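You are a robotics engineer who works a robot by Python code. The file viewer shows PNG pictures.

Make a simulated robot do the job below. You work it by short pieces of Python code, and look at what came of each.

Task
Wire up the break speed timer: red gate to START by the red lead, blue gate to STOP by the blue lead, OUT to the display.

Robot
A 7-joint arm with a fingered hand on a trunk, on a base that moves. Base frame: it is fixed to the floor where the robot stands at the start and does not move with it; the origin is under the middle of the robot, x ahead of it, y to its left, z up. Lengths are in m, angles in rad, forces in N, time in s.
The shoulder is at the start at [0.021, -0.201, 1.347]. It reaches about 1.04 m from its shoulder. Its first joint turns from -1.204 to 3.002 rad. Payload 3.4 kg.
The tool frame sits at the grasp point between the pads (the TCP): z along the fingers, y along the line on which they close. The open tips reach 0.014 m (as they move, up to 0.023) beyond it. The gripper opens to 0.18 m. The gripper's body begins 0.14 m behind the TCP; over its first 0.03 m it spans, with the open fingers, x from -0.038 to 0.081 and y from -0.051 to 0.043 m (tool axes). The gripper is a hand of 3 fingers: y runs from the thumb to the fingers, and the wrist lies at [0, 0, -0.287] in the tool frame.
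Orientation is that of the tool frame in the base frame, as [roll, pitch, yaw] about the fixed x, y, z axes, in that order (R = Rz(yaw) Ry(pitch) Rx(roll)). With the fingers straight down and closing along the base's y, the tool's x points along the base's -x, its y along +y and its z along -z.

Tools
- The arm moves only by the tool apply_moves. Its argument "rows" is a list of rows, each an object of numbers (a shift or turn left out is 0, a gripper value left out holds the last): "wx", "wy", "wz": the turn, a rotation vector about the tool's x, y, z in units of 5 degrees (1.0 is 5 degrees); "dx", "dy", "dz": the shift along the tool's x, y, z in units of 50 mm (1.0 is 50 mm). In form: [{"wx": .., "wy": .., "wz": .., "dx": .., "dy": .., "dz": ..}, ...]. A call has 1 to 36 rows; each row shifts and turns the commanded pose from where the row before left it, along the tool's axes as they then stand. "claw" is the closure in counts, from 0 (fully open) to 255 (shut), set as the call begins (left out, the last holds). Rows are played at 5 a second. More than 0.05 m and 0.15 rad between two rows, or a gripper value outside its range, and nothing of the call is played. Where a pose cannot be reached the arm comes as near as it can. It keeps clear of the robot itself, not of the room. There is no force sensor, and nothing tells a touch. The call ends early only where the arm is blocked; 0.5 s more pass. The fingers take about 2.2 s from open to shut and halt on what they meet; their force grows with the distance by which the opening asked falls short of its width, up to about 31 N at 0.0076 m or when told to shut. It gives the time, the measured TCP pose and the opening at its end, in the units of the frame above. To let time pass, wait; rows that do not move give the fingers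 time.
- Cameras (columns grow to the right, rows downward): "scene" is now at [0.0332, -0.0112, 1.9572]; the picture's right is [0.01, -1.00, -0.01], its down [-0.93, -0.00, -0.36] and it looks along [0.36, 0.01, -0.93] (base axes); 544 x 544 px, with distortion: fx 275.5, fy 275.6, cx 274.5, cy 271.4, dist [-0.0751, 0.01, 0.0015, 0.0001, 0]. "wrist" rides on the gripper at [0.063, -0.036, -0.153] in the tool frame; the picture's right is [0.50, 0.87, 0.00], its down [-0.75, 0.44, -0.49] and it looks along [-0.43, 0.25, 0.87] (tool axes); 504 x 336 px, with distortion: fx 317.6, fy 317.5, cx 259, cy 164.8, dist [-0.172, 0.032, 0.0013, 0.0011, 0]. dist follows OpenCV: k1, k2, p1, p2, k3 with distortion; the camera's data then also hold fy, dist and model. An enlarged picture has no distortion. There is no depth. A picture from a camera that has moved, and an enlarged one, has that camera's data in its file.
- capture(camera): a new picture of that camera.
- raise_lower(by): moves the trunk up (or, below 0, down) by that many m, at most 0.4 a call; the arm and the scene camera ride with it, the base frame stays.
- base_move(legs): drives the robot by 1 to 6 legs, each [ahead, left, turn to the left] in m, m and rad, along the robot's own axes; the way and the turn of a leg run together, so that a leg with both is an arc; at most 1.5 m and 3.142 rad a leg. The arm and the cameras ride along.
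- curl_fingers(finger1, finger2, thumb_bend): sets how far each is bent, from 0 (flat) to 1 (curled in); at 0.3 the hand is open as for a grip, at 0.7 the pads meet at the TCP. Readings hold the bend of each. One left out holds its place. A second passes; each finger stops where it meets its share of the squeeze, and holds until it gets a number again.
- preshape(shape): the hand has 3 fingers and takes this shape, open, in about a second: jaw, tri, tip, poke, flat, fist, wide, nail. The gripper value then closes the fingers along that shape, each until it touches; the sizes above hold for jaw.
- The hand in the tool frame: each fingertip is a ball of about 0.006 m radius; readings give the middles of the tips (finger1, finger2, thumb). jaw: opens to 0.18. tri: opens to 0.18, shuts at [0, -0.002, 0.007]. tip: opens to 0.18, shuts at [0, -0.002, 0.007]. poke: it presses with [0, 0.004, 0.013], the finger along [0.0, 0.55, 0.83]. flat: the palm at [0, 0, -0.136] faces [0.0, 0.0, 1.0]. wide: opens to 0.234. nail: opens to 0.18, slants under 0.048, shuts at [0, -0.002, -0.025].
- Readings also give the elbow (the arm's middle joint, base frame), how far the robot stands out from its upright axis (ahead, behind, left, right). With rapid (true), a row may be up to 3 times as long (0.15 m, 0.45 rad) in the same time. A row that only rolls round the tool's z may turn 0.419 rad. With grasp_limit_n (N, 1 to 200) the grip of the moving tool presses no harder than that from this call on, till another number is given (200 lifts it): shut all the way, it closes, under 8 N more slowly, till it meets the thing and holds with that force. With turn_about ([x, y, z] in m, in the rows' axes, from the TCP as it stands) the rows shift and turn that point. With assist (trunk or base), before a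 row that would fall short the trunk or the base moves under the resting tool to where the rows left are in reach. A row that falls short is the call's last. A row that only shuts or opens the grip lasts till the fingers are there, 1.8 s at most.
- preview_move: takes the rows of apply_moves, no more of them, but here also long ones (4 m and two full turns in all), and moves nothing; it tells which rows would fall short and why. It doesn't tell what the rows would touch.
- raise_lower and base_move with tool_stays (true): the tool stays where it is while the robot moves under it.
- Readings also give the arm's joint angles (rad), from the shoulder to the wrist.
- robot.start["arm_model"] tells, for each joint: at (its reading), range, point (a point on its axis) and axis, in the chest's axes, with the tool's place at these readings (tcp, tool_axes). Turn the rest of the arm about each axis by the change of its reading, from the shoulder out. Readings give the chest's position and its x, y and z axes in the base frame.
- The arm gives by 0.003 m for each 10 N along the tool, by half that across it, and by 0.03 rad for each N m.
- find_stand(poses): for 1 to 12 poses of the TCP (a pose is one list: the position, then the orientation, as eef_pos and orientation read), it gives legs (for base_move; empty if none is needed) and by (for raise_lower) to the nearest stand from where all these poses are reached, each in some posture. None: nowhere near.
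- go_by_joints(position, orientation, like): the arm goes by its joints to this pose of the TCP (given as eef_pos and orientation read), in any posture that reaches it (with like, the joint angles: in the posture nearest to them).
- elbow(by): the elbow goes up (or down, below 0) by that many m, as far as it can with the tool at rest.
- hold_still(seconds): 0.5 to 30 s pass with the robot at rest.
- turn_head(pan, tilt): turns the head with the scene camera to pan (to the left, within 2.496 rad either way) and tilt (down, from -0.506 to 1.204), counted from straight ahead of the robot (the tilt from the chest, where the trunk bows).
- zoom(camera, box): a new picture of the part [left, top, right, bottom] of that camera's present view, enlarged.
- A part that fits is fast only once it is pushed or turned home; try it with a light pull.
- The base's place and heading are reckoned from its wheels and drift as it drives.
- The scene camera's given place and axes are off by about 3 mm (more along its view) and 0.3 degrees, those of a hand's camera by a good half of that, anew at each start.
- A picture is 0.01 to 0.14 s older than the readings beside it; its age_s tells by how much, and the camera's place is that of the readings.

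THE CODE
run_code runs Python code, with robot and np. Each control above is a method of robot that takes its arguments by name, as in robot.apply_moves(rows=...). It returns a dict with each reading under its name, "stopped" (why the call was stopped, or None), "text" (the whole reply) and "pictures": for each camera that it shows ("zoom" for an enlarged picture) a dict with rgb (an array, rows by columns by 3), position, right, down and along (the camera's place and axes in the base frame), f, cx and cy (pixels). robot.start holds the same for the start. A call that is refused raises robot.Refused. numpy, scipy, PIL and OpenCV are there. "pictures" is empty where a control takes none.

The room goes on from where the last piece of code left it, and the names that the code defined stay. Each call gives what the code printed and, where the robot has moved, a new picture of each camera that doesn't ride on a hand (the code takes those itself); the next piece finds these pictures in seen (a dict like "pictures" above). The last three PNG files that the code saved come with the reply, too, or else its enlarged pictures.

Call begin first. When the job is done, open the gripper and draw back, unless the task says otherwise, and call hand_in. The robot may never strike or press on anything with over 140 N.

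Request:
begin()

```text
The code runs in /workdir/runs/start0.
time_s: 0.0
eef_pos: [0.4338, -0.44, 1.1232]
orientation: [3.14, -0.002, -3.141]
width: 0.1799
shape: jaw
bend: [0.3, 0.3, 0.3]
fingertips: [[0.0828, 0.0474, 0.0073], [-0.0833, 0.048, 0.0062], [0.0005, -0.0962, 0.0073]]
joint angles: [1.223, 1.429, -1.0, 2.129, 1.644, -1.789, -0.876]
elbow: [0.1045, -0.5773, 1.3372]
trunk travel left (down, up): [-0.453, 0.089]
robot x, y, heading: [-0.0011, -0.0014, 0.001]
stands out: [0.527, 0.256, 0.235, 0.662]
chest position: [0.0035, -0.0074, 1.347]
chest axes: [[1.0, 0.0, -0.0061], [0.0, 1.0, 0.0059], [0.0061, -0.0059, 1.0]]
head pan, tilt: [0.007, 1.201]
at 0 s; pictures: scene
```

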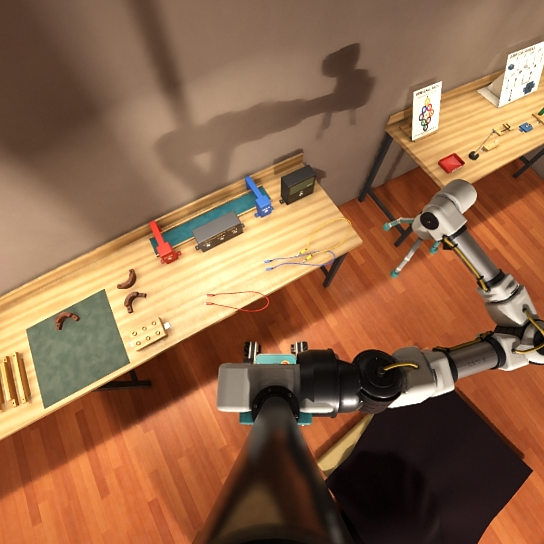

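```python
from PIL import Image
import cv2, json
print(robot.start.keys())
print(robot.start['arm_model'])
def save(p,name,scale=1):
    im=Image.fromarray(np.asarray(p['rgb']).astype(np.uint8))
    if scale!=1: im=im.resize((int(im.width*scale),int(im.height*scale)),Image.LANCZOS)
    im.save(name)
z1=robot.zoom(camera='scene',box=[140,150,370,330])
print(z1['text'])
p=z1['pictures']['zoom']; print({k:v for k,v in p.items() if k!='rgb'}, p['rgb'].shape)
save(p,'a.png',2)
z2=robot.zoom(camera='scene',box=[180,180,280,280]); save(z2['pictures']['zoom'],'b.png',1.5)
z3=robot.zoom(camera='scene',box=[250,160,370,280]); save(z3['pictures']['zoom'],'c.png',1.5)
```

```text
dict_keys(['stopped', 'text', 'time_s', 'eef_pos', 'orientation', 'width', 'shape', 'bend', 'fingertips', 'joint angles', 'elbow', 'trunk travel left (down, up)', 'robot x, y, heading', 'stands out', 'chest position', 'chest axes', 'head pan, tilt', 'pictures', 'arm_model'])
{'at': [1.2233, 1.42855, -0.9999, 2.12983, 1.64323, -1.78826, -0.87703], 'range': [[-1.15192, 2.96706], [-0.40143, 2.56563], [-2.56563, 2.56563], [0.03491, 2.51327], [-2.86234, 2.86234], [-2.00713, 2.00713], [-3.00197, 3.00197]], 'point': [[0.0176, -0.1181, 0.0013], [0.0176, -0.193, 0.0017], [0.033, -0.3073, -0.0031], [0.0999, -0.5702, -0.0073], [0.2051, -0.5238, 0.0197], [0.4285, -0.4232, 0.0721], [0.4289, -0.4239, 0.0171]], 'axis': [[0.0, -1.0, 0.0059], [-0.3389, -0.0055, -0.9408], [0.1333, -0.9902, -0.0422], [-0.2182, -0.0708, 0.9733], [0.7489, 0.6273, 0.2135], [0.6399, -0.7684, 0.0131], [0.0067, -0.0115, -0.9999]], 'slides': [False, False, False, False, False, False, False], 'tcp': [0.4304, -0.4265, -0.215], 'tool_axes': [[-1.0, -0.0006, -0.0067], [-0.0005, 0.9999, -0.0115], [0.0067, -0.0115, -0.9999]]}
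2.29 times; it has an f, cx and cy of its own
{'position': array([ 0.0332, -0.0112,  1.9572]), 'right': array([ 0.0069, -1.    , -0.0059]), 'down': array([-0.9327, -0.0043, -0.3607]), 'along': array([ 0.3607,  0.008 , -0.9326]), 'f': 632.0, 'cx': 319.3, 'cy': 347.7, 'age_s': 0.082} (544, 544, 3)
at 0 s; pictures: a.png, b.png, c.png
```

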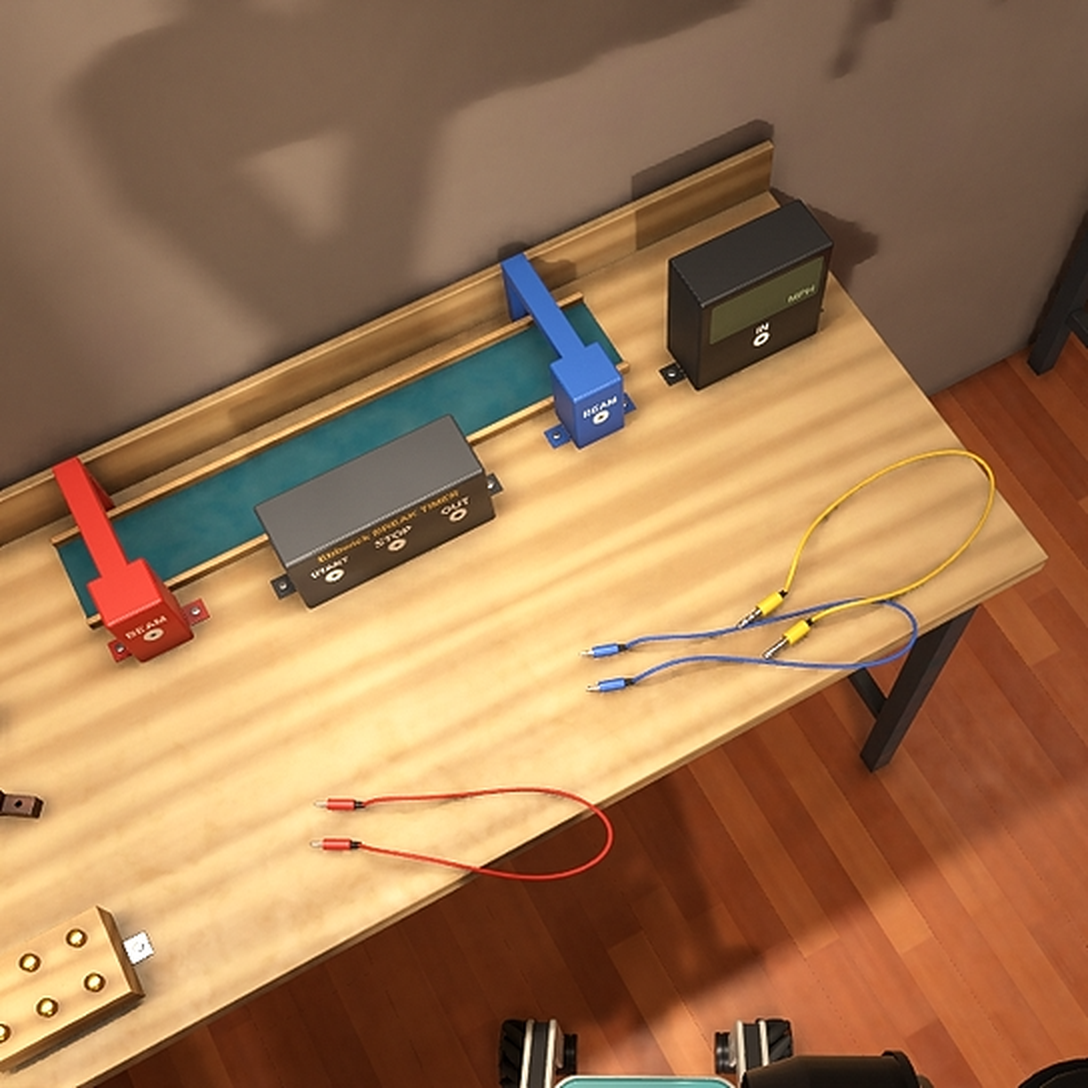

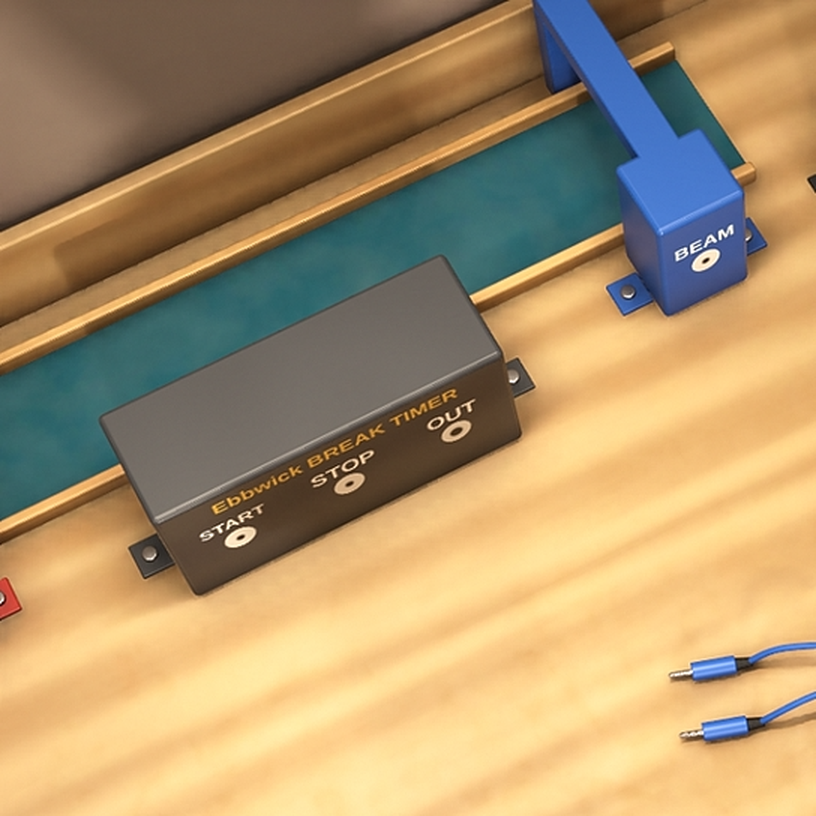

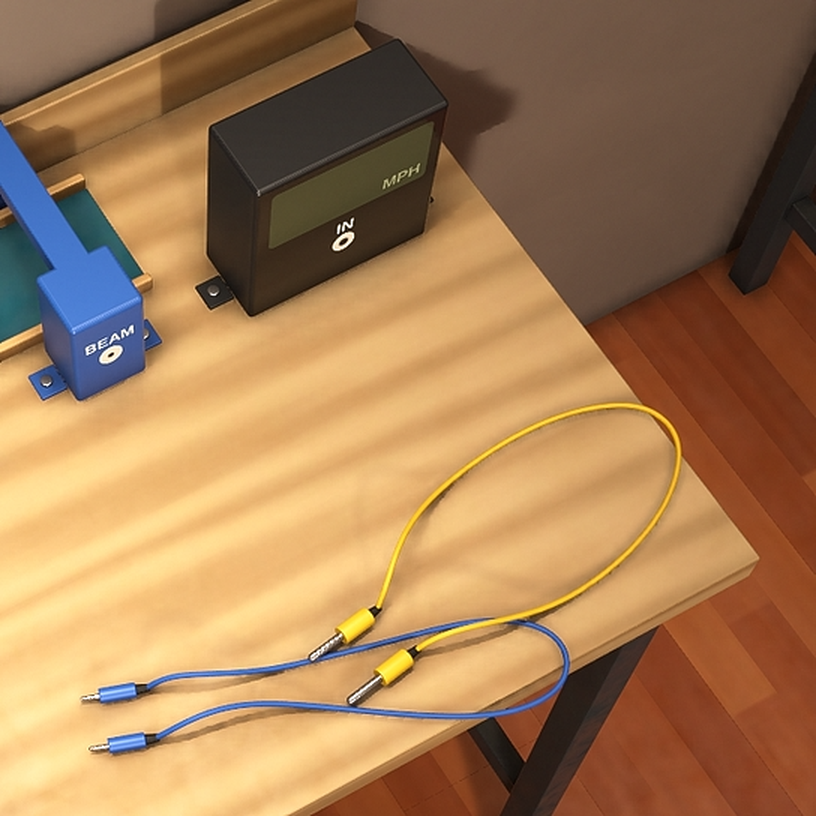

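```python
from scipy.spatial.transform import Rotation as Rot
np.set_printoptions(precision=4,suppress=True,linewidth=150)
def RM(o): return Rot.from_euler('xyz',o).as_matrix()
def EU(R): return Rot.from_matrix(R).as_euler('xyz')
def ray(p,u,v):
    f=p['f']; fy=p.get('fy',f)
    if p.get('dist') is not None:
        K=np.array([[f,0,p['cx']],[0,fy,p['cy']],[0,0,1.]])
        x,y=cv2.undistortPointsIter(np.array([[[u,v]]],float),K,np.array(p['dist'],float),None,None,(cv2.TERM_CRITERIA_COUNT|cv2.TERM_CRITERIA_EPS,50,1e-9))[0,0]
    else:
        x=(u-p['cx'])/f; y=(v-p['cy'])/fy
    d=np.array(p['right'])*x+np.array(p['down'])*y+np.array(p['along'])
    return np.array(p['position'],float), d/np.linalg.norm(d)
def onz(p,u,v,z):
    o,d=ray(p,u,v); return o+d*(z-o[2])/d[2]
def proj(p,X):
    X=np.array(X,float)-np.array(p['position'])
    c=np.array([X@p['right'],X@p['down'],X@p['along']])
    x,y=c[0]/c[2],c[1]/c[2]
    if p.get('dist') is not None:
        k1,k2,p1,p2,k3=p['dist']; r2=x*x+y*y; s=1+k1*r2+k2*r2*r2+k3*r2**3
        x,y=x*s+2*p1*x*y+p2*(r2+2*x*x), y*s+p1*(r2+2*y*y)+2*p2*x*y
    return np.array([p['f']*x+p['cx'],p.get('fy',p['f'])*y+p['cy']])
def tri(rays):
    A=np.zeros((3,3)); b=np.zeros(3)
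    for o,d in rays:
        M=np.eye(3)-np.outer(d,d); A+=M; b+=M@o
    X=np.linalg.solve(A,b)
    return X,[float(np.linalg.norm((np.eye(3)-np.outer(d,d))@(X-o))) for o,d in rays]
Z1=z1['pictures']['zoom'];Z2=z2['pictures']['zoom'];Z3=z3['pictures']['zoom']
w=robot.capture(camera='wrist'); print(w['text']); print(w.keys())
pw=w['pictures']['wrist']; print({k:v for k,v in pw.items() if k!='rgb'})
save(pw,'a.png',2)
for z in (0.7,0.75,0.8,0.85,0.9):
    print(z, onz(Z1,1043/2,560/2,z), onz(Z1,90/2,1075/2,z), onz(Z1,335/2,575/2,z+0.04), onz(Z1,340/2,804/2,z))
print(onz(Z1,873/2,772/2,0))
```

```text
taken
dict_keys(['stopped', 'text', 'taken', 'pictures'])
{'position': array([ 0.3715, -0.4768,  1.2779]), 'right': array([-0.4992,  0.8664,  0.0019]), 'down': array([0.7547, 0.4338, 0.4921]), 'along': array([ 0.4256,  0.2471, -0.8705]), 'f': 317.6, 'cx': 259.0, 'cy': 164.8, 'fy': 317.5, 'dist': array([-0.172 ,  0.032 ,  0.0013,  0.0011,  0.    ]), 'model': 'radial', 'age_s': 0.108}
0.7 [ 0.6827 -0.4483  0.7   ] [0.1272 0.5224 0.7   ] [0.6411 0.3262 0.74  ] [0.3977 0.3074 0.7   ]
0.75 [ 0.6569 -0.4309  0.75  ] [0.1234 0.5012 0.75  ] [0.6161 0.3123 0.79  ] [0.3832 0.2948 0.75  ]
0.8 [ 0.631  -0.4135  0.8   ] [0.1197 0.48   0.8   ] [0.5911 0.2985 0.84  ] [0.3687 0.2821 0.8   ]
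0.85 [ 0.6052 -0.3962  0.85  ] [0.1159 0.4587 0.85  ] [0.5662 0.2846 0.89  ] [0.3542 0.2694 0.85  ]
0.9 [ 0.5794 -0.3788  0.9   ] [0.1122 0.4375 0.9   ] [0.5412 0.2708 0.94  ] [0.3397 0.2567 0.9   ]
[ 0.6588 -0.3752  0.    ]
at 0 s; pictures: a.png
```

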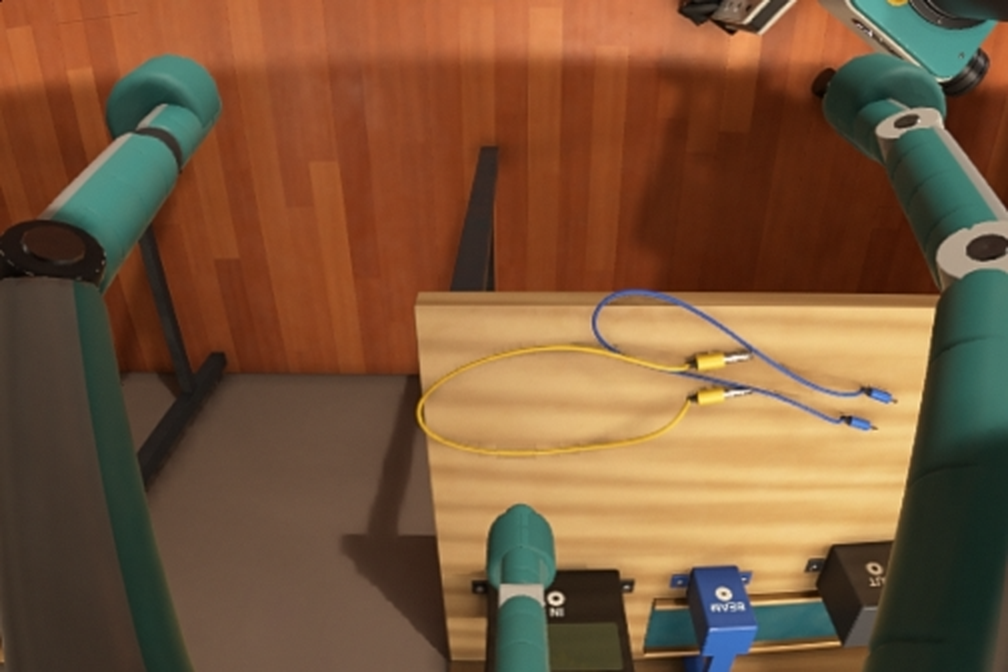

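```python
pts={'corner':((1043/2,558/2),(416/2,305/2)),
'IN':((760/2,339/2),(555/2,598/2)),
'blueBEAM':((600/2,417/2),(722/2,593/2)),
'OUT':((458/2,514/2),(877/2,567/2)),
'blue1':((605/2,651/2),(859/2,423/2)),
'blue2':((611/2,685/2),(877/2,395/2)),
'y1':((769/2,603/2),(709/2,396/2)),
'y2':((795/2,633/2),(709/2,361/2))}
for k,(a,b) in pts.items():
    print(k,tri([ray(Z1,*a),ray(pw,*b)]))
zz=robot.zoom(camera='wrist',box=[300,140,470,310]); save(zz['pictures']['zoom'],'a.png',2)
print(zz['text'],zz['pictures']['zoom']['rgb'].shape)
zs=robot.zoom(camera='scene',box=[170,300,420,544]); save(zs['pictures']['zoom'],'b.png',1.5)
```

```text
corner (array([ 0.648 , -0.4249,  0.7668]), [0.00232005516902797, 0.0023200551690278235])
IN (array([ 0.8899, -0.1298,  0.812 ]), [0.0026718665692572357, 0.0026718665692574634])
blueBEAM (array([0.7913, 0.0422, 0.8109]), [0.002053220763042025, 0.002053220763042249])
OUT (array([0.6692, 0.1852, 0.8159]), [0.003552037686332336, 0.0035520376863321236])
blue1 (array([0.5368, 0.0333, 0.7763]), [0.0011833338123941825, 0.0011833338123941465])
blue2 (array([0.5013, 0.0267, 0.7735]), [0.000834097814604671, 0.0008340978146047073])
y1 (array([ 0.5898, -0.1346,  0.7775]), [0.0020184048446599974, 0.0020184048446598864])
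y2 (array([ 0.5573, -0.1602,  0.7768]), [0.0013236646845836122, 0.0013236646845834592])
1.73 times; it has an f, cx and cy of its own (332, 504, 3)
at 0 s; pictures: a.png, b.png
```

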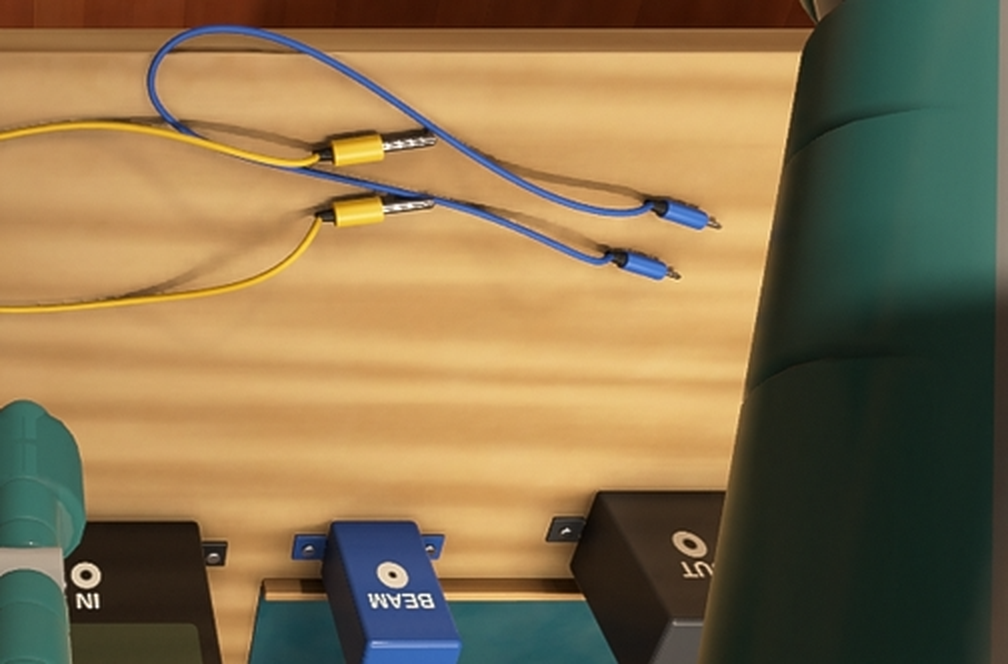

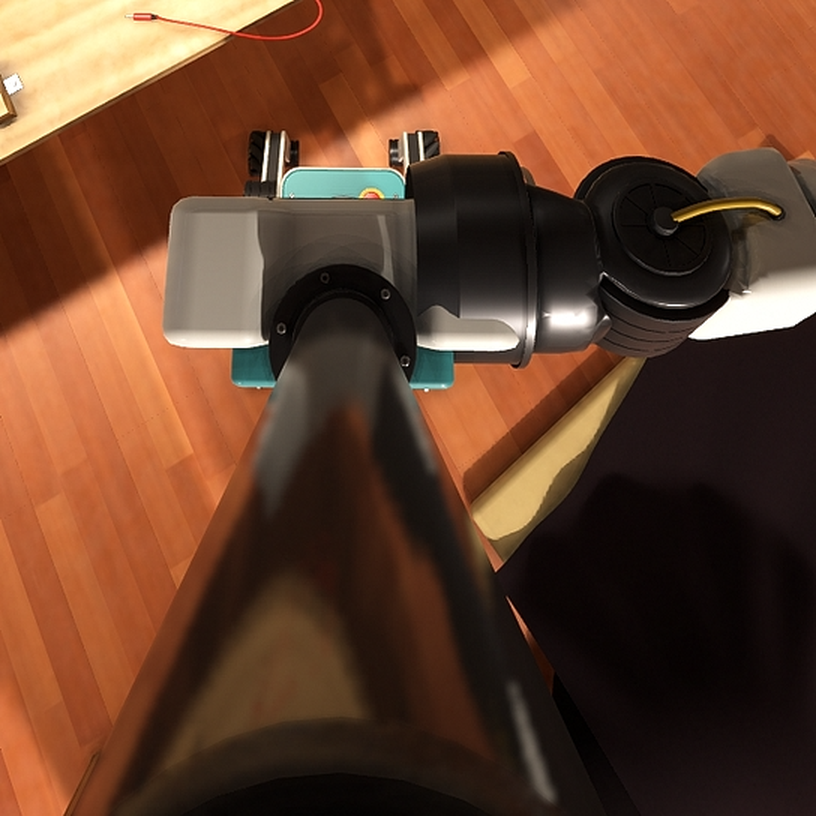

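```python
ims=[]
for pan,tilt in ((-1.6,1.0),(1.6,1.0),(-2.45,0.9)):
    r=robot.turn_head(pan=pan,tilt=tilt)
    p=r['pictures'].get('scene') or robot.capture(camera='scene')['pictures']['scene']
    ims.append(p)
print(r['text'])
for p,n in zip(ims,'abc'): save(p,n+'.png',1.5)
r=robot.turn_head(pan=0.3,tilt=1.1)
```

```text
time_s: 8.9
eef_pos: [0.4334, -0.4401, 1.1233]
orientation: [3.138, -0.002, -3.141]
width: 0.1799
shape: jaw
bend: [0.3, 0.3, 0.3]
fingertips: [[0.0828, 0.0474, 0.0073], [-0.0833, 0.048, 0.0062], [0.0005, -0.0962, 0.0073]]
joint angles: [1.223, 1.429, -1.0, 2.129, 1.644, -1.789, -0.878]
elbow: [0.1023, -0.5797, 1.3347]
trunk travel left (down, up): [-0.453, 0.089]
robot x, y, heading: [-0.0011, -0.0014, 0.001]
stands out: [0.527, 0.256, 0.235, 0.662]
chest position: [0.0035, -0.0074, 1.347]
chest axes: [[1.0, 0.0, -0.0061], [0.0, 1.0, 0.0059], [0.0061, -0.0059, 1.0]]
head pan, tilt: [-2.45, 0.901]
at 12 s; pictures: scene, a.png, b.png, c.png
```

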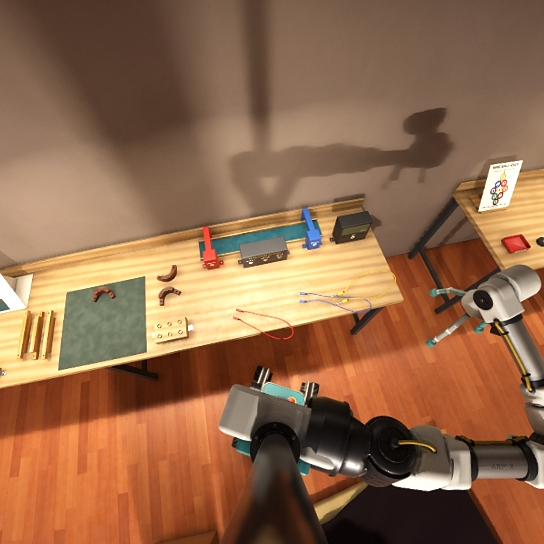

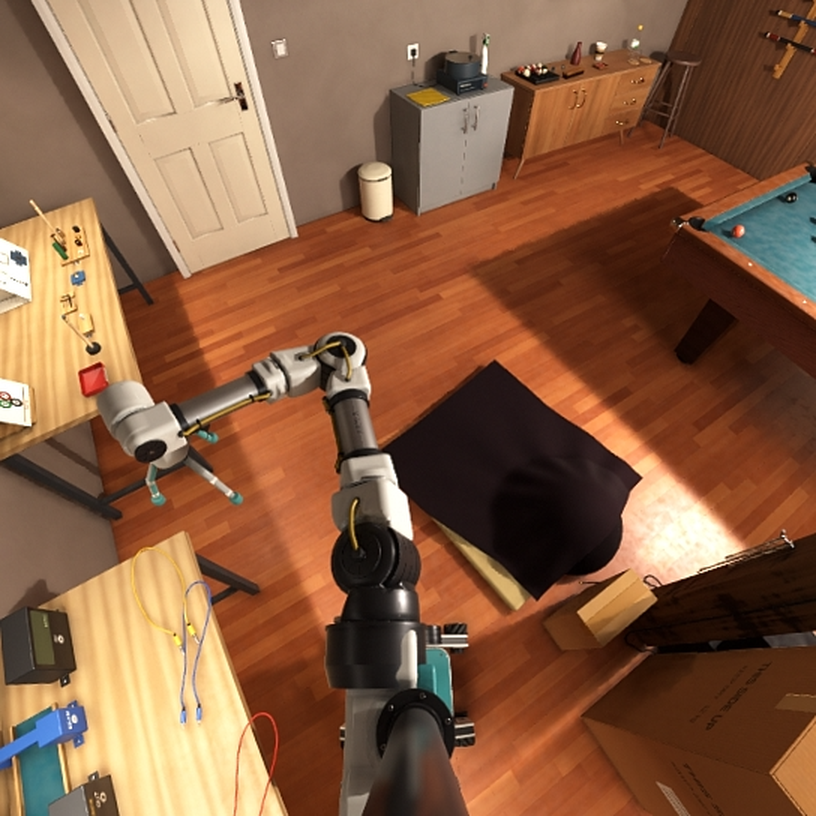

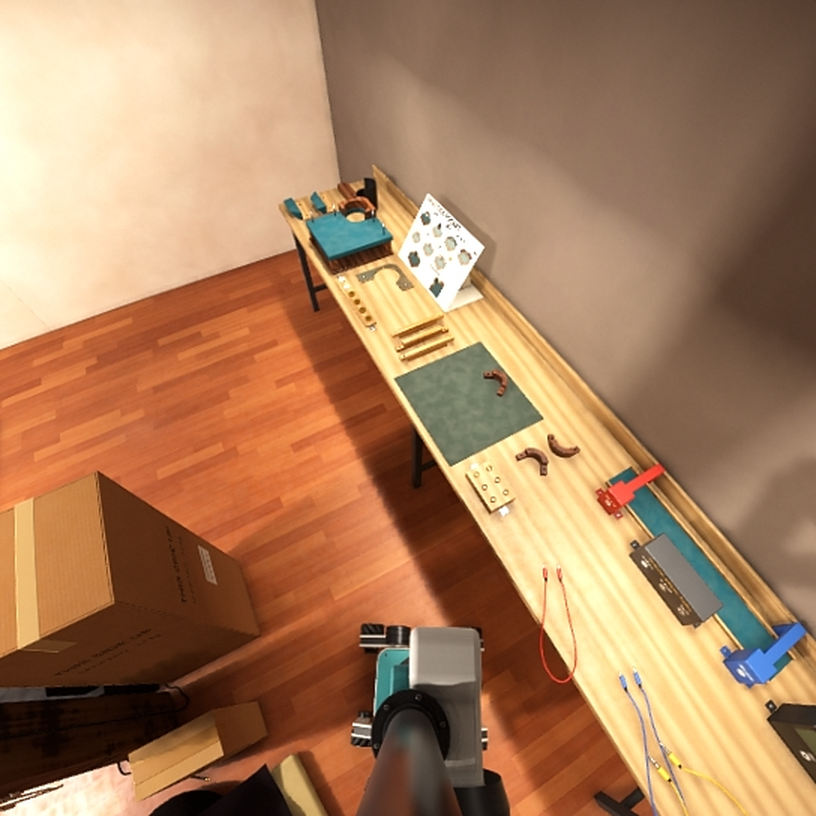

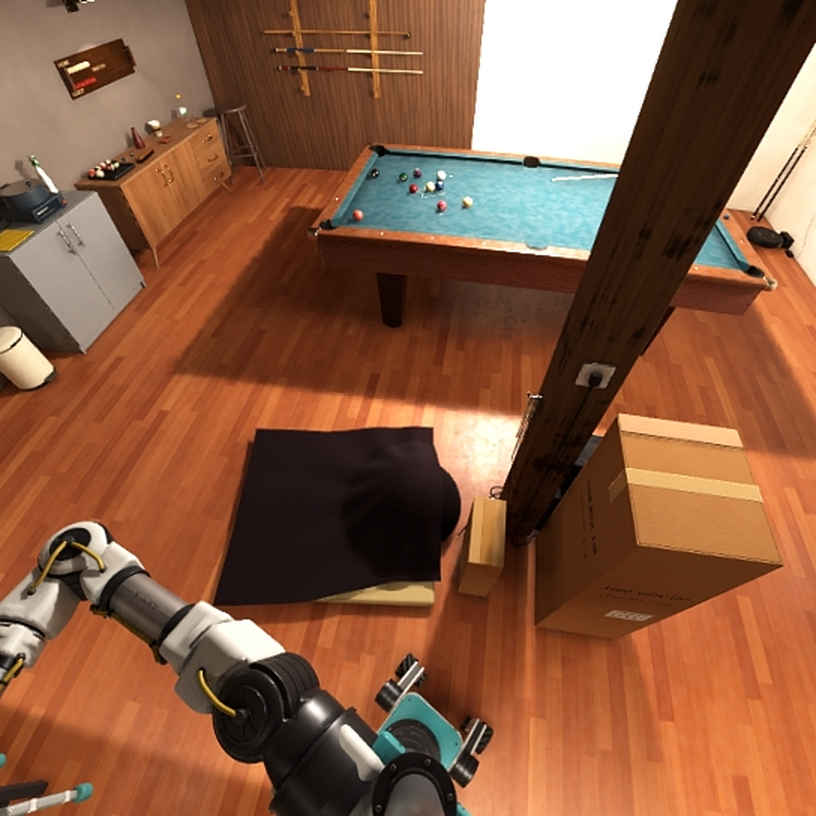

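```python
p=ims[2]
th=np.radians(30); N=np.array([np.cos(th),np.sin(th),0]); L=np.array([-np.sin(th),np.cos(th),0])
for uv in [(433,606),(313,603),(458,592),(487,596),(535,627),(615,640),(410,655),(490,725)]:
    X=onz(p,uv[0]/1.5,uv[1]/1.5,0); print(uv,X,X@N,X@L)
r=robot.base_move(legs=[[0,0,0.523]]); print(r['text'])
r=robot.turn_head(pan=0,tilt=1.1)
```

```text
(433, 606) [-0.4793 -0.2515  0.    ] -0.5408816195279301 0.02181456412819519
(313, 603) [-0.1426 -0.6725  0.    ] -0.4597699644569038 -0.5110907893293811
(458, 592) [-0.5993 -0.2006  0.    ] -0.6193357522300544 0.12594544927704562
(487, 596) [-0.6685 -0.0879  0.    ] -0.6229163593183602 0.25808750818711157
(535, 627) [-0.6921  0.1499  0.    ] -0.5244580353599686 0.475859006672314
(615, 640) [-0.8642  0.4546  0.    ] -0.5211605737222474 0.8258099697928306
(410, 655) [-0.2627 -0.2053  0.    ] -0.3301432222915116 -0.046417050344823164
(490, 725) [-0.2695  0.1952  0.    ] -0.13583607997646166 0.3038074352165108
time_s: 13.9
eef_pos: [0.5994, -0.1559, 1.1239]
orientation: [3.141, -0.004, -2.603]
width: 0.1799
shape: jaw
bend: [0.3, 0.3, 0.3]
fingertips: [[0.0828, 0.0474, 0.0073], [-0.0833, 0.048, 0.0062], [0.0005, -0.0962, 0.0073]]
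joint angles: [1.223, 1.429, -1.0, 2.129, 1.644, -1.789, -0.878]
elbow: [0.3826, -0.4446, 1.3349]
trunk travel left (down, up): [-0.453, 0.089]
robot x, y, heading: [0.0013, -0.0024, 0.539]
stands out: [0.527, 0.271, 0.254, 0.662]
chest position: [0.0062, -0.0048, 1.347]
chest axes: [[0.8582, 0.5133, -0.0063], [-0.5132, 0.8582, 0.0062], [0.0086, -0.002, 1.0]]
head pan, tilt: [0.3, 1.1]
at 15 s; pictures: scene
```

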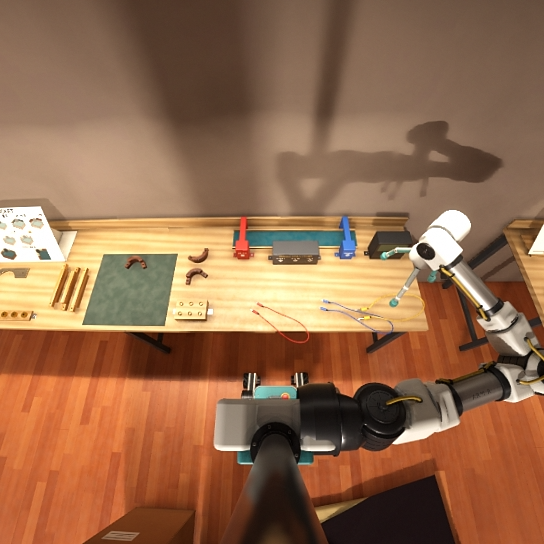

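```python
def show(r,keys=('eef_pos','orientation','width','bend','fingertips','joint angles','stopped')):
    for k in keys: print(k,r.get(k),end=' | ')
    print()
r=robot.preshape(shape='nail'); show(r)
ims=[]
for c in (100,150,180,200,215,230,245,255):
    r=robot.apply_moves(rows=[{'claw':c}]+[{}]*2); print(c,r['width'],r['bend'],r['fingertips'])
    if c in (180,215,245,255):
        ims.append(robot.capture(camera='wrist')['pictures']['wrist']['rgb'])
print(r['text'])
Image.fromarray(np.vstack([np.hstack(ims[:2]),np.hstack(ims[2:])])).save('a.png')
zs=robot.zoom(camera='scene',box=[370,220,470,320]); save(zs['pictures']['zoom'],'b.png',1.5)
```

```text
eef_pos [0.5985, -0.1546, 1.1231] | orientation [3.141, -0.002, -2.603] | width 0.1799 | bend [0.3, 0.3, 0.3] | fingertips [[0.0828, 0.0474, 0.0073], [-0.0833, 0.048, 0.0062], [0.0005, -0.0962, 0.0073]] | joint angles [1.223, 1.429, -1.0, 2.129, 1.644, -1.789, -0.878] | stopped None | 
Traceback (most recent call last):
  File "code6", line 8, in <module>
    r=robot.apply_moves(rows=[{'claw':c}]+[{}]*2); print(c,r['width'],r['bend'],r['fingertips'])
Refused: a row must be an object with the names that the interface gives
at 16 s; pictures: scene
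```

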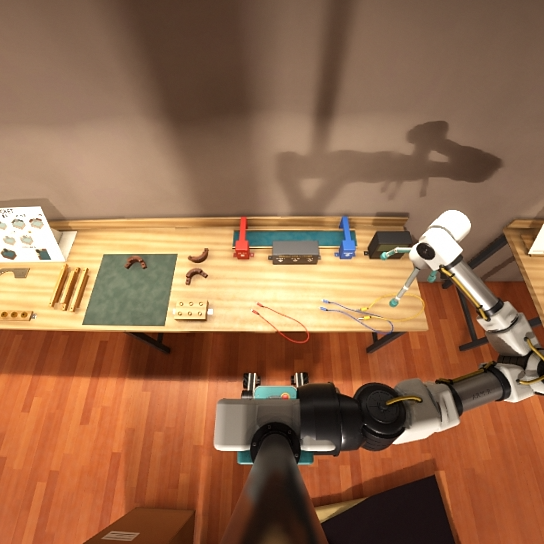

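```python
ims=[]
for c in (100,150,180,200,215,230,245,255):
    r=robot.apply_moves(rows=[{'dx':0}]*3,claw=c); print(c,r['width'],r['bend'],r['fingertips'])
    if c in (180,215,245,255):
        ims.append(robot.capture(camera='wrist')['pictures']['wrist']['rgb'])
print(r['text'], r['pictures'].keys())
Image.fromarray(np.vstack([np.hstack(ims[:2]),np.hstack(ims[2:])])).save('a.png')
zs=robot.zoom(camera='scene',box=[370,220,470,320]); save(zs['pictures']['zoom'],'b.png',1.5)
```

```text
100 0.1103 [0.46, 0.46, 0.46] [[0.0526, 0.0292, 0.008], [-0.0531, 0.0301, 0.008], [-0.0009, -0.0611, 0.0082]]
150 0.0738 [0.53, 0.53, 0.54] [[0.0377, 0.0224, 0.0072], [-0.038, 0.0227, 0.0065], [0.0006, -0.0428, 0.0061]]
180 0.0529 [0.62, 0.62, 0.48] [[0.0283, 0.016, -0.0188], [-0.0277, 0.0156, -0.0177], [0.0003, -0.0313, -0.0181]]
200 0.0384 [0.66, 0.67, 0.48] [[0.0223, 0.0134, -0.0245], [-0.0221, 0.0134, -0.0257], [-0.0008, -0.0262, -0.0253]]
215 0.0277 [0.69, 0.69, 0.48] [[0.0177, 0.0099, -0.0248], [-0.0173, 0.01, -0.0248], [0.0001, -0.0208, -0.0247]]
230 0.0175 [0.72, 0.72, 0.48] [[0.013, 0.0072, -0.0243], [-0.0135, 0.0067, -0.0255], [0.0005, -0.0146, -0.0246]]
245 0.0073 [0.73, 0.73, 0.48] [[0.0091, 0.005, -0.025], [-0.0082, 0.0053, -0.0248], [0.0001, -0.0098, -0.0255]]
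255 0.0 [0.75, 0.75, 0.5] [[0.0044, 0.0026, -0.0262], [-0.0044, 0.0033, -0.0255], [-0.0002, -0.0033, -0.0269]]
time_s: 27.1
eef_pos: [0.5967, -0.1548, 1.1236]
orientation: [3.141, -0.002, -2.603]
width: 0.0
shape: nail
bend: [0.75, 0.75, 0.5]
fingertips: [[0.0044, 0.0026, -0.0262], [-0.0044, 0.0033, -0.0255], [-0.0002, -0.0033, -0.0269]]
joint angles: [1.225, 1.429, -0.997, 2.133, 1.648, -1.791, -0.874]
elbow: [0.3852, -0.4449, 1.337]
joints allow a turn about the tool's z of: [3.84, -2.094]
trunk travel left (down, up): [-0.453, 0.089]
robot x, y, heading: [0.0013, -0.0023, 0.539]
stands out: [0.508, 0.271, 0.254, 0.662]
chest position: [0.0058, -0.0046, 1.347]
chest axes: [[0.8583, 0.513, -0.0061], [-0.513, 0.8584, 0.0059], [0.0082, -0.0019, 1.0]]
head pan, tilt: [-0.002, 1.1] dict_keys([])
at 27 s; pictures: scene, a.png, b.png
```

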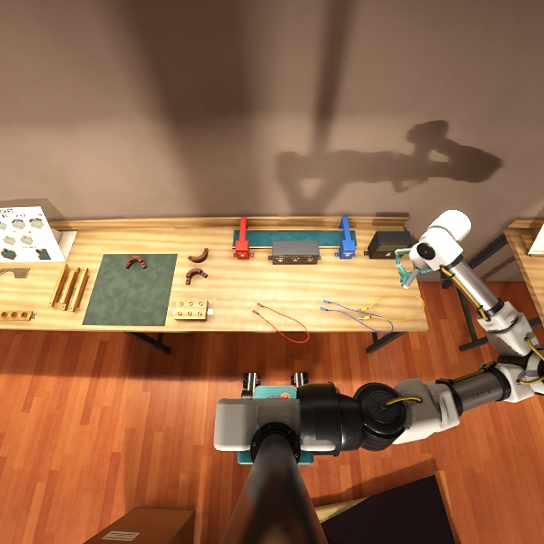

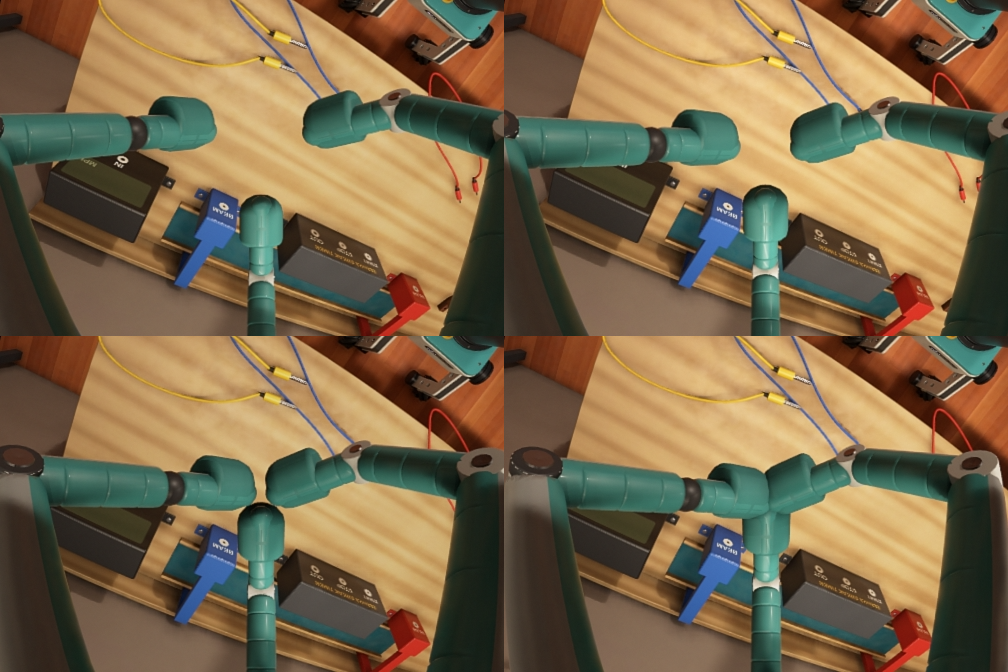

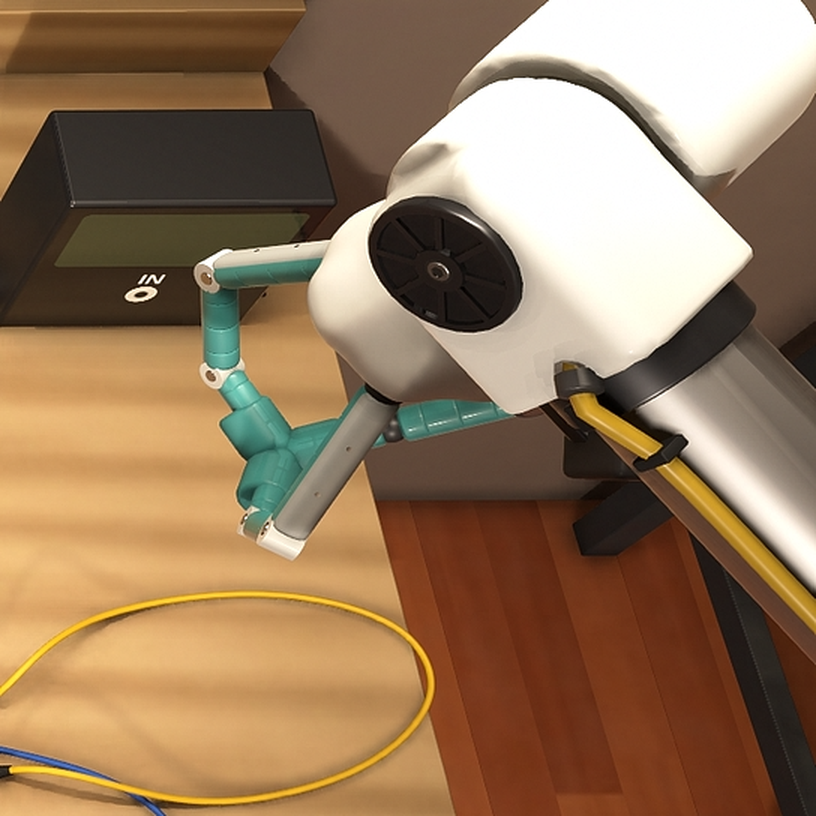

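```python
UP=np.array([0,0,1.])
BM=np.stack([N,L,UP],1)   # bench -> base
def B(n,l,z): return BM@np.array([n,l,z],float)
def toB(X): return BM.T@np.array(X,float)
S={'r':r}
def upd(r):
    if r.get('eef_pos') is not None: S['r']=r
    return r
def pose():
    r=S['r']; return np.array(r['eef_pos'],float),RM(r['orientation'])
def mkrows(p0,R0,p1,R1,step=0.03,astep=0.1):
    rv=Rot.from_matrix(R0.T@R1).as_rotvec()
    n=int(max(1,np.ceil(np.linalg.norm(p1-p0)/step-1e-9),np.ceil(np.linalg.norm(rv)/astep-1e-9)))
    rows=[];R=R0.copy()
    for i in range(n):
        d=R.T@((p1-p0)/n)/0.05; w=rv/n/np.radians(5)
        rows.append(dict(dx=float(d[0]),dy=float(d[1]),dz=float(d[2]),wx=float(w[0]),wy=float(w[1]),wz=float(w[2])))
        R=R@Rot.from_rotvec(rv/n).as_matrix()
    return rows
def play(rows,**kw):
    for i in range(0,len(rows),36):
        r=upd(robot.apply_moves(rows=rows[i:i+36],**kw))
        if r['stopped']: print('STOPPED',r['stopped']); break
    return r
def goto(p1,R1=None,step=0.03,astep=0.1,quiet=False,**kw):
    p0,R0=pose()
    if R1 is None: R1=R0
    r=play(mkrows(p0,R0,np.array(p1,float),R1,step,astep),**kw)
    p,R=pose()
    if not quiet: print('at',toB(p),'err mm',toB(p-p1)*1000,'ang',np.degrees(Rot.from_matrix(R@R1.T).as_rotvec()@BM).round(2),'q',r['joint angles'],'w',r['width'])
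    return r
def prev(p1,R1):
    p0,R0=pose()
    r=robot.preview_move(rows=mkrows(p0,R0,np.array(p1,float),R1,0.06,0.2)); print(r['text']); return r
def Rdown(yaw=0,tilt=0,roll=0):
    # tool -x points along bench heading yaw (deg); tilt: fingers point forward by that much
    Rb=np.array([[-1,0,0],[0,1,0],[0,0,-1.]])
    return BM@Rot.from_euler('z',yaw,degrees=True).as_matrix()@Rot.from_euler('x',roll,degrees=True).as_matrix()@Rot.from_euler('y',-tilt,degrees=True).as_matrix()@Rb
print(toB(pose()[0]), BM.T@pose()[1])
Rs=Rdown(0,0,70); print(BM.T@Rs)
prev(B(0.4,-0.05,1.35),Rs)
```

```text
[ 0.4394 -0.4324  1.1236] [[-0.9999 -0.015  -0.002 ]
 [-0.015   0.9999  0.0006]
 [ 0.002   0.0006 -1.    ]]
[[-1.      0.      0.    ]
 [-0.      0.342   0.9397]
 [ 0.      0.9397 -0.342 ]]
every row is in reach
fingertips at the last pose, as now bent (base frame): [[0.379, 0.134, 1.361], [0.386, 0.138, 1.362], [0.384, 0.134, 1.357]]
at 27 s; pictures: scene
```

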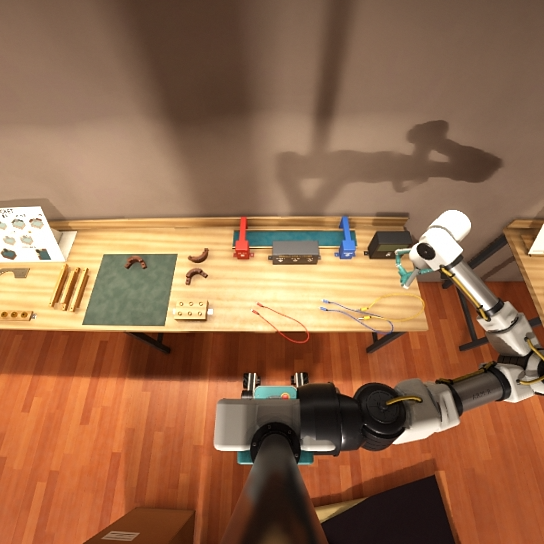

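```python
pc=np.array(seen['scene']['position']); pt=B(0.36,0.03,1.35)
yv=(pc-pt)/np.linalg.norm(pc-pt); zv=L-yv*(L@yv); zv/=np.linalg.norm(zv); xv=np.cross(yv,zv)
Rs=np.stack([xv,yv,zv],1)
prev(pt,Rs)
r=goto(pt,Rs)
def zoomat(cam,X,half):
    p=robot.capture(camera=cam)['pictures'][cam]
    u,v=proj(p,X)
    H,W=p['rgb'].shape[:2]
    hx=half; hy=half*H/W
    u=min(max(u,hx),W-hx); v=min(max(v,hy),H-hy)
    return robot.zoom(camera=cam,box=[int(round(u-hx)),int(round(v-hy)),int(round(u+hx)),int(round(v+hy))])['pictures']['zoom']
ims=[];ims2=[]
for sh in ('nail','jaw','tri','tip'):
    upd(robot.preshape(shape=sh))
    r=upd(robot.apply_moves(rows=[{'dx':0}]*12,claw=242)); print(sh,r['width'],r['bend'],r['fingertips'])
    p,R=pose()
    ims.append(zoomat('scene',p-R[:,2]*0.07,55))
    ims2.append(robot.capture(camera='wrist')['pictures']['wrist'])
def grid(ps,name,cols=2):
    a=[np.asarray(p['rgb'] if isinstance(p,dict) else p) for p in ps]
    h=max(x.shape[0] for x in a); w=max(x.shape[1] for x in a)
    a=[np.pad(x,((0,h-x.shape[0]),(0,w-x.shape[1]),(0,0))) for x in a]
    while len(a)%cols: a.append(np.zeros_like(a[0]))
    Image.fromarray(np.vstack([np.hstack(a[i:i+cols]) for i in range(0,len(a),cols)]).astype(np.uint8)).save(name)
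grid(ims,'a.png'); grid(ims2,'b.png')
sideims=ims; sidepose=pose()
```

```text
every row is in reach
fingertips at the last pose, as now bent (base frame): [[0.306, 0.181, 1.349], [0.312, 0.185, 1.353], [0.312, 0.184, 1.346]]
at [0.3592 0.0317 1.3494] err mm [-0.8493  1.6673 -0.6   ] ang [-0.08  0.1   0.07] q [1.059, 1.237, -0.845, 2.44, 2.765, -0.482, -1.529] w 0.0
nail 0.0091 [0.73, 0.73, 0.48] [[0.0093, 0.0049, -0.0251], [-0.0103, 0.0066, -0.0247], [-0.0001, -0.0112, -0.0253]]
jaw 0.0099 [0.68, 0.68, 0.67] [[0.0088, 0.0046, 0.0078], [-0.01, 0.0054, 0.0066], [-0.0007, -0.0107, 0.0068]]
tri 0.0084 [0.68, 0.68, 0.68] [[0.0085, 0.0046, 0.0073], [-0.0092, 0.0054, 0.0079], [-0.0002, -0.0108, 0.0068]]
tip 0.0088 [0.68, 0.68, 0.68] [[0.0093, 0.0059, 0.007], [-0.0088, 0.0063, 0.0083], [-0.0001, -0.0113, 0.0071]]
at 56 s; pictures: scene, a.png, b.png
```

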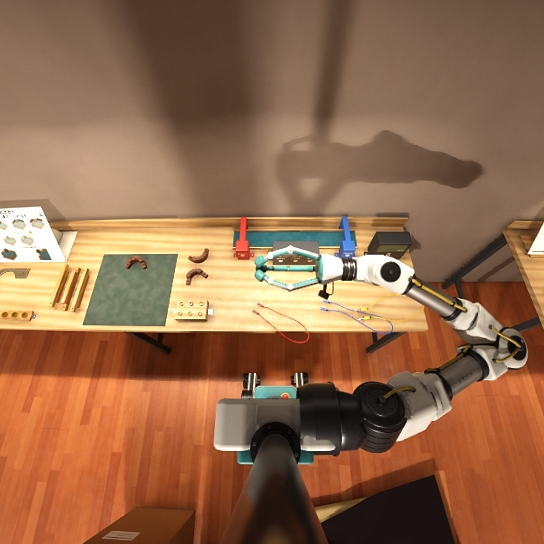

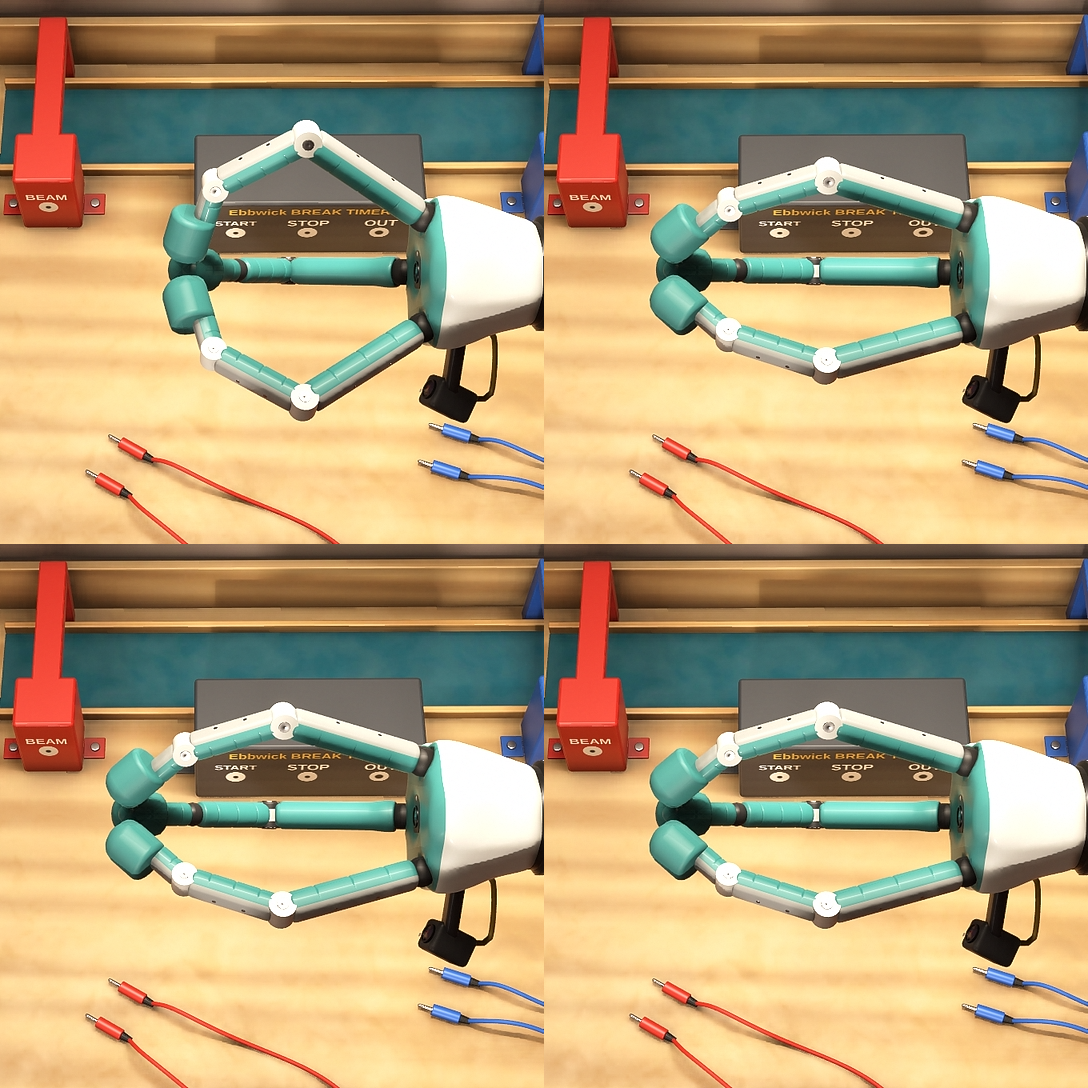

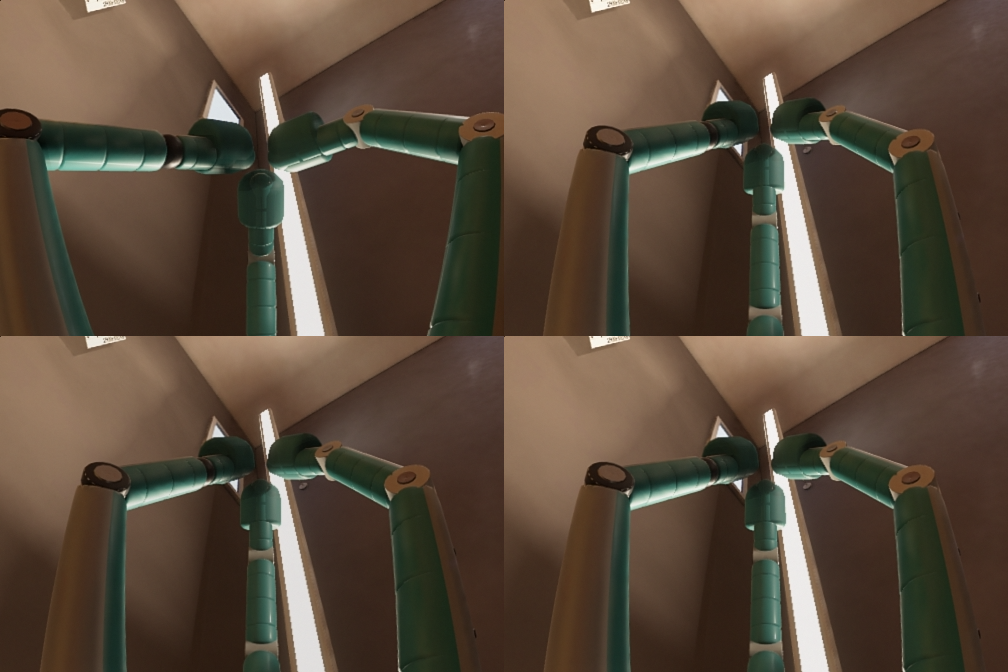

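```python
ims=[]
p,R=pose()
upd(robot.preshape(shape='jaw'))
for b in (0.0,0.15,0.3,0.5,0.6,0.65,0.7,0.75,0.8,0.9,1.0):
    r=upd(robot.curl_fingers(finger2=b)); 
    if b in (0.0,1.0): r=upd(robot.hold_still(seconds=1))
    print(b,r['bend'],r['fingertips'])
    if b in (0.0,0.65,0.8,1.0): ims.append(zoomat('scene',p-R[:,2]*0.07,55))
grid(ims,'a.png')
ims=[]
upd(robot.preshape(shape='poke')); r=upd(robot.hold_still(seconds=1)); print(r['bend'],r['fingertips']); ims.append(zoomat('scene',p-R[:,2]*0.07,55))
upd(robot.preshape(shape='flat')); r=upd(robot.hold_still(seconds=1)); print(r['bend'],r['fingertips']); ims.append(zoomat('scene',p-R[:,2]*0.07,55))
upd(robot.preshape(shape='jaw'))
r=upd(robot.apply_moves(rows=[{'dx':0}]*12,claw=238)); print(r['fingertips'])
ims.append(zoomat('scene',p-R[:,2]*0.005,20))
wz=zoomat('wrist',p,70); save(wz,'c.png',2)
upd(robot.preshape(shape='nail'))
r=upd(robot.apply_moves(rows=[{'dx':0}]*12,claw=238)); print(r['fingertips'])
ims.append(zoomat('scene',p-R[:,2]*0.025,20))
grid(ims,'b.png')
```

```text
0.0 [0.3, 0.0, 0.3] [[0.0845, 0.0485, 0.0067], [-0.1198, 0.0696, -0.0164], [-0.0006, -0.0974, 0.0067]]
0.15 [0.3, 0.15, 0.3] [[0.0845, 0.0485, 0.0067], [-0.1014, 0.0594, -0.0013], [-0.0006, -0.0974, 0.0067]]
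0.3 [0.3, 0.3, 0.3] [[0.0845, 0.0485, 0.0067], [-0.0842, 0.0475, 0.0063], [-0.0006, -0.0974, 0.0067]]
0.5 [0.3, 0.48, 0.3] [[0.0845, 0.0485, 0.0067], [-0.0478, 0.0283, 0.0083], [-0.0006, -0.0974, 0.0067]]
0.6 [0.3, 0.6, 0.3] [[0.0845, 0.0485, 0.0067], [-0.0249, 0.0132, 0.0069], [-0.0006, -0.0974, 0.0067]]
0.65 [0.3, 0.65, 0.3] [[0.0845, 0.0485, 0.0067], [-0.015, 0.0088, 0.0073], [-0.0006, -0.0974, 0.0067]]
0.7 [0.3, 0.7, 0.3] [[0.0845, 0.0485, 0.0067], [-0.0049, 0.0037, 0.0066], [-0.0006, -0.0974, 0.0067]]
0.75 [0.3, 0.75, 0.3] [[0.0845, 0.0485, 0.0067], [0.0072, -0.0039, -0.0024], [-0.0006, -0.0974, 0.0067]]
0.8 [0.3, 0.8, 0.3] [[0.0845, 0.0485, 0.0067], [0.0183, -0.0095, -0.0139], [-0.0006, -0.0974, 0.0067]]
0.9 [0.3, 0.89, 0.3] [[0.0845, 0.0485, 0.0067], [0.0321, -0.0182, -0.0382], [-0.0006, -0.0974, 0.0067]]
1.0 [0.3, 1.0, 0.3] [[0.0845, 0.0485, 0.0067], [0.0378, -0.0218, -0.07], [-0.0006, -0.0974, 0.0067]]
[0.74, 0.75, 0.7] [[0.0132, 0.0079, -0.0459], [-0.013, 0.0084, -0.0468], [0.0, 0.0003, 0.0072]]
[0.68, 0.69, 0.0] [[-0.0026, 0.0082, 0.0205], [-0.0007, -0.0031, 0.0196], [0.0001, 0.0788, -0.0188]]
[[0.0116, 0.0059, 0.0076], [-0.0107, 0.0063, 0.0063], [-0.0008, -0.0131, 0.0069]]
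[[0.0102, 0.0057, -0.0248], [-0.0109, 0.0063, -0.0247], [0.0005, -0.0118, -0.0246]]
at 86 s; pictures: scene, a.png, c.png, b.png
```

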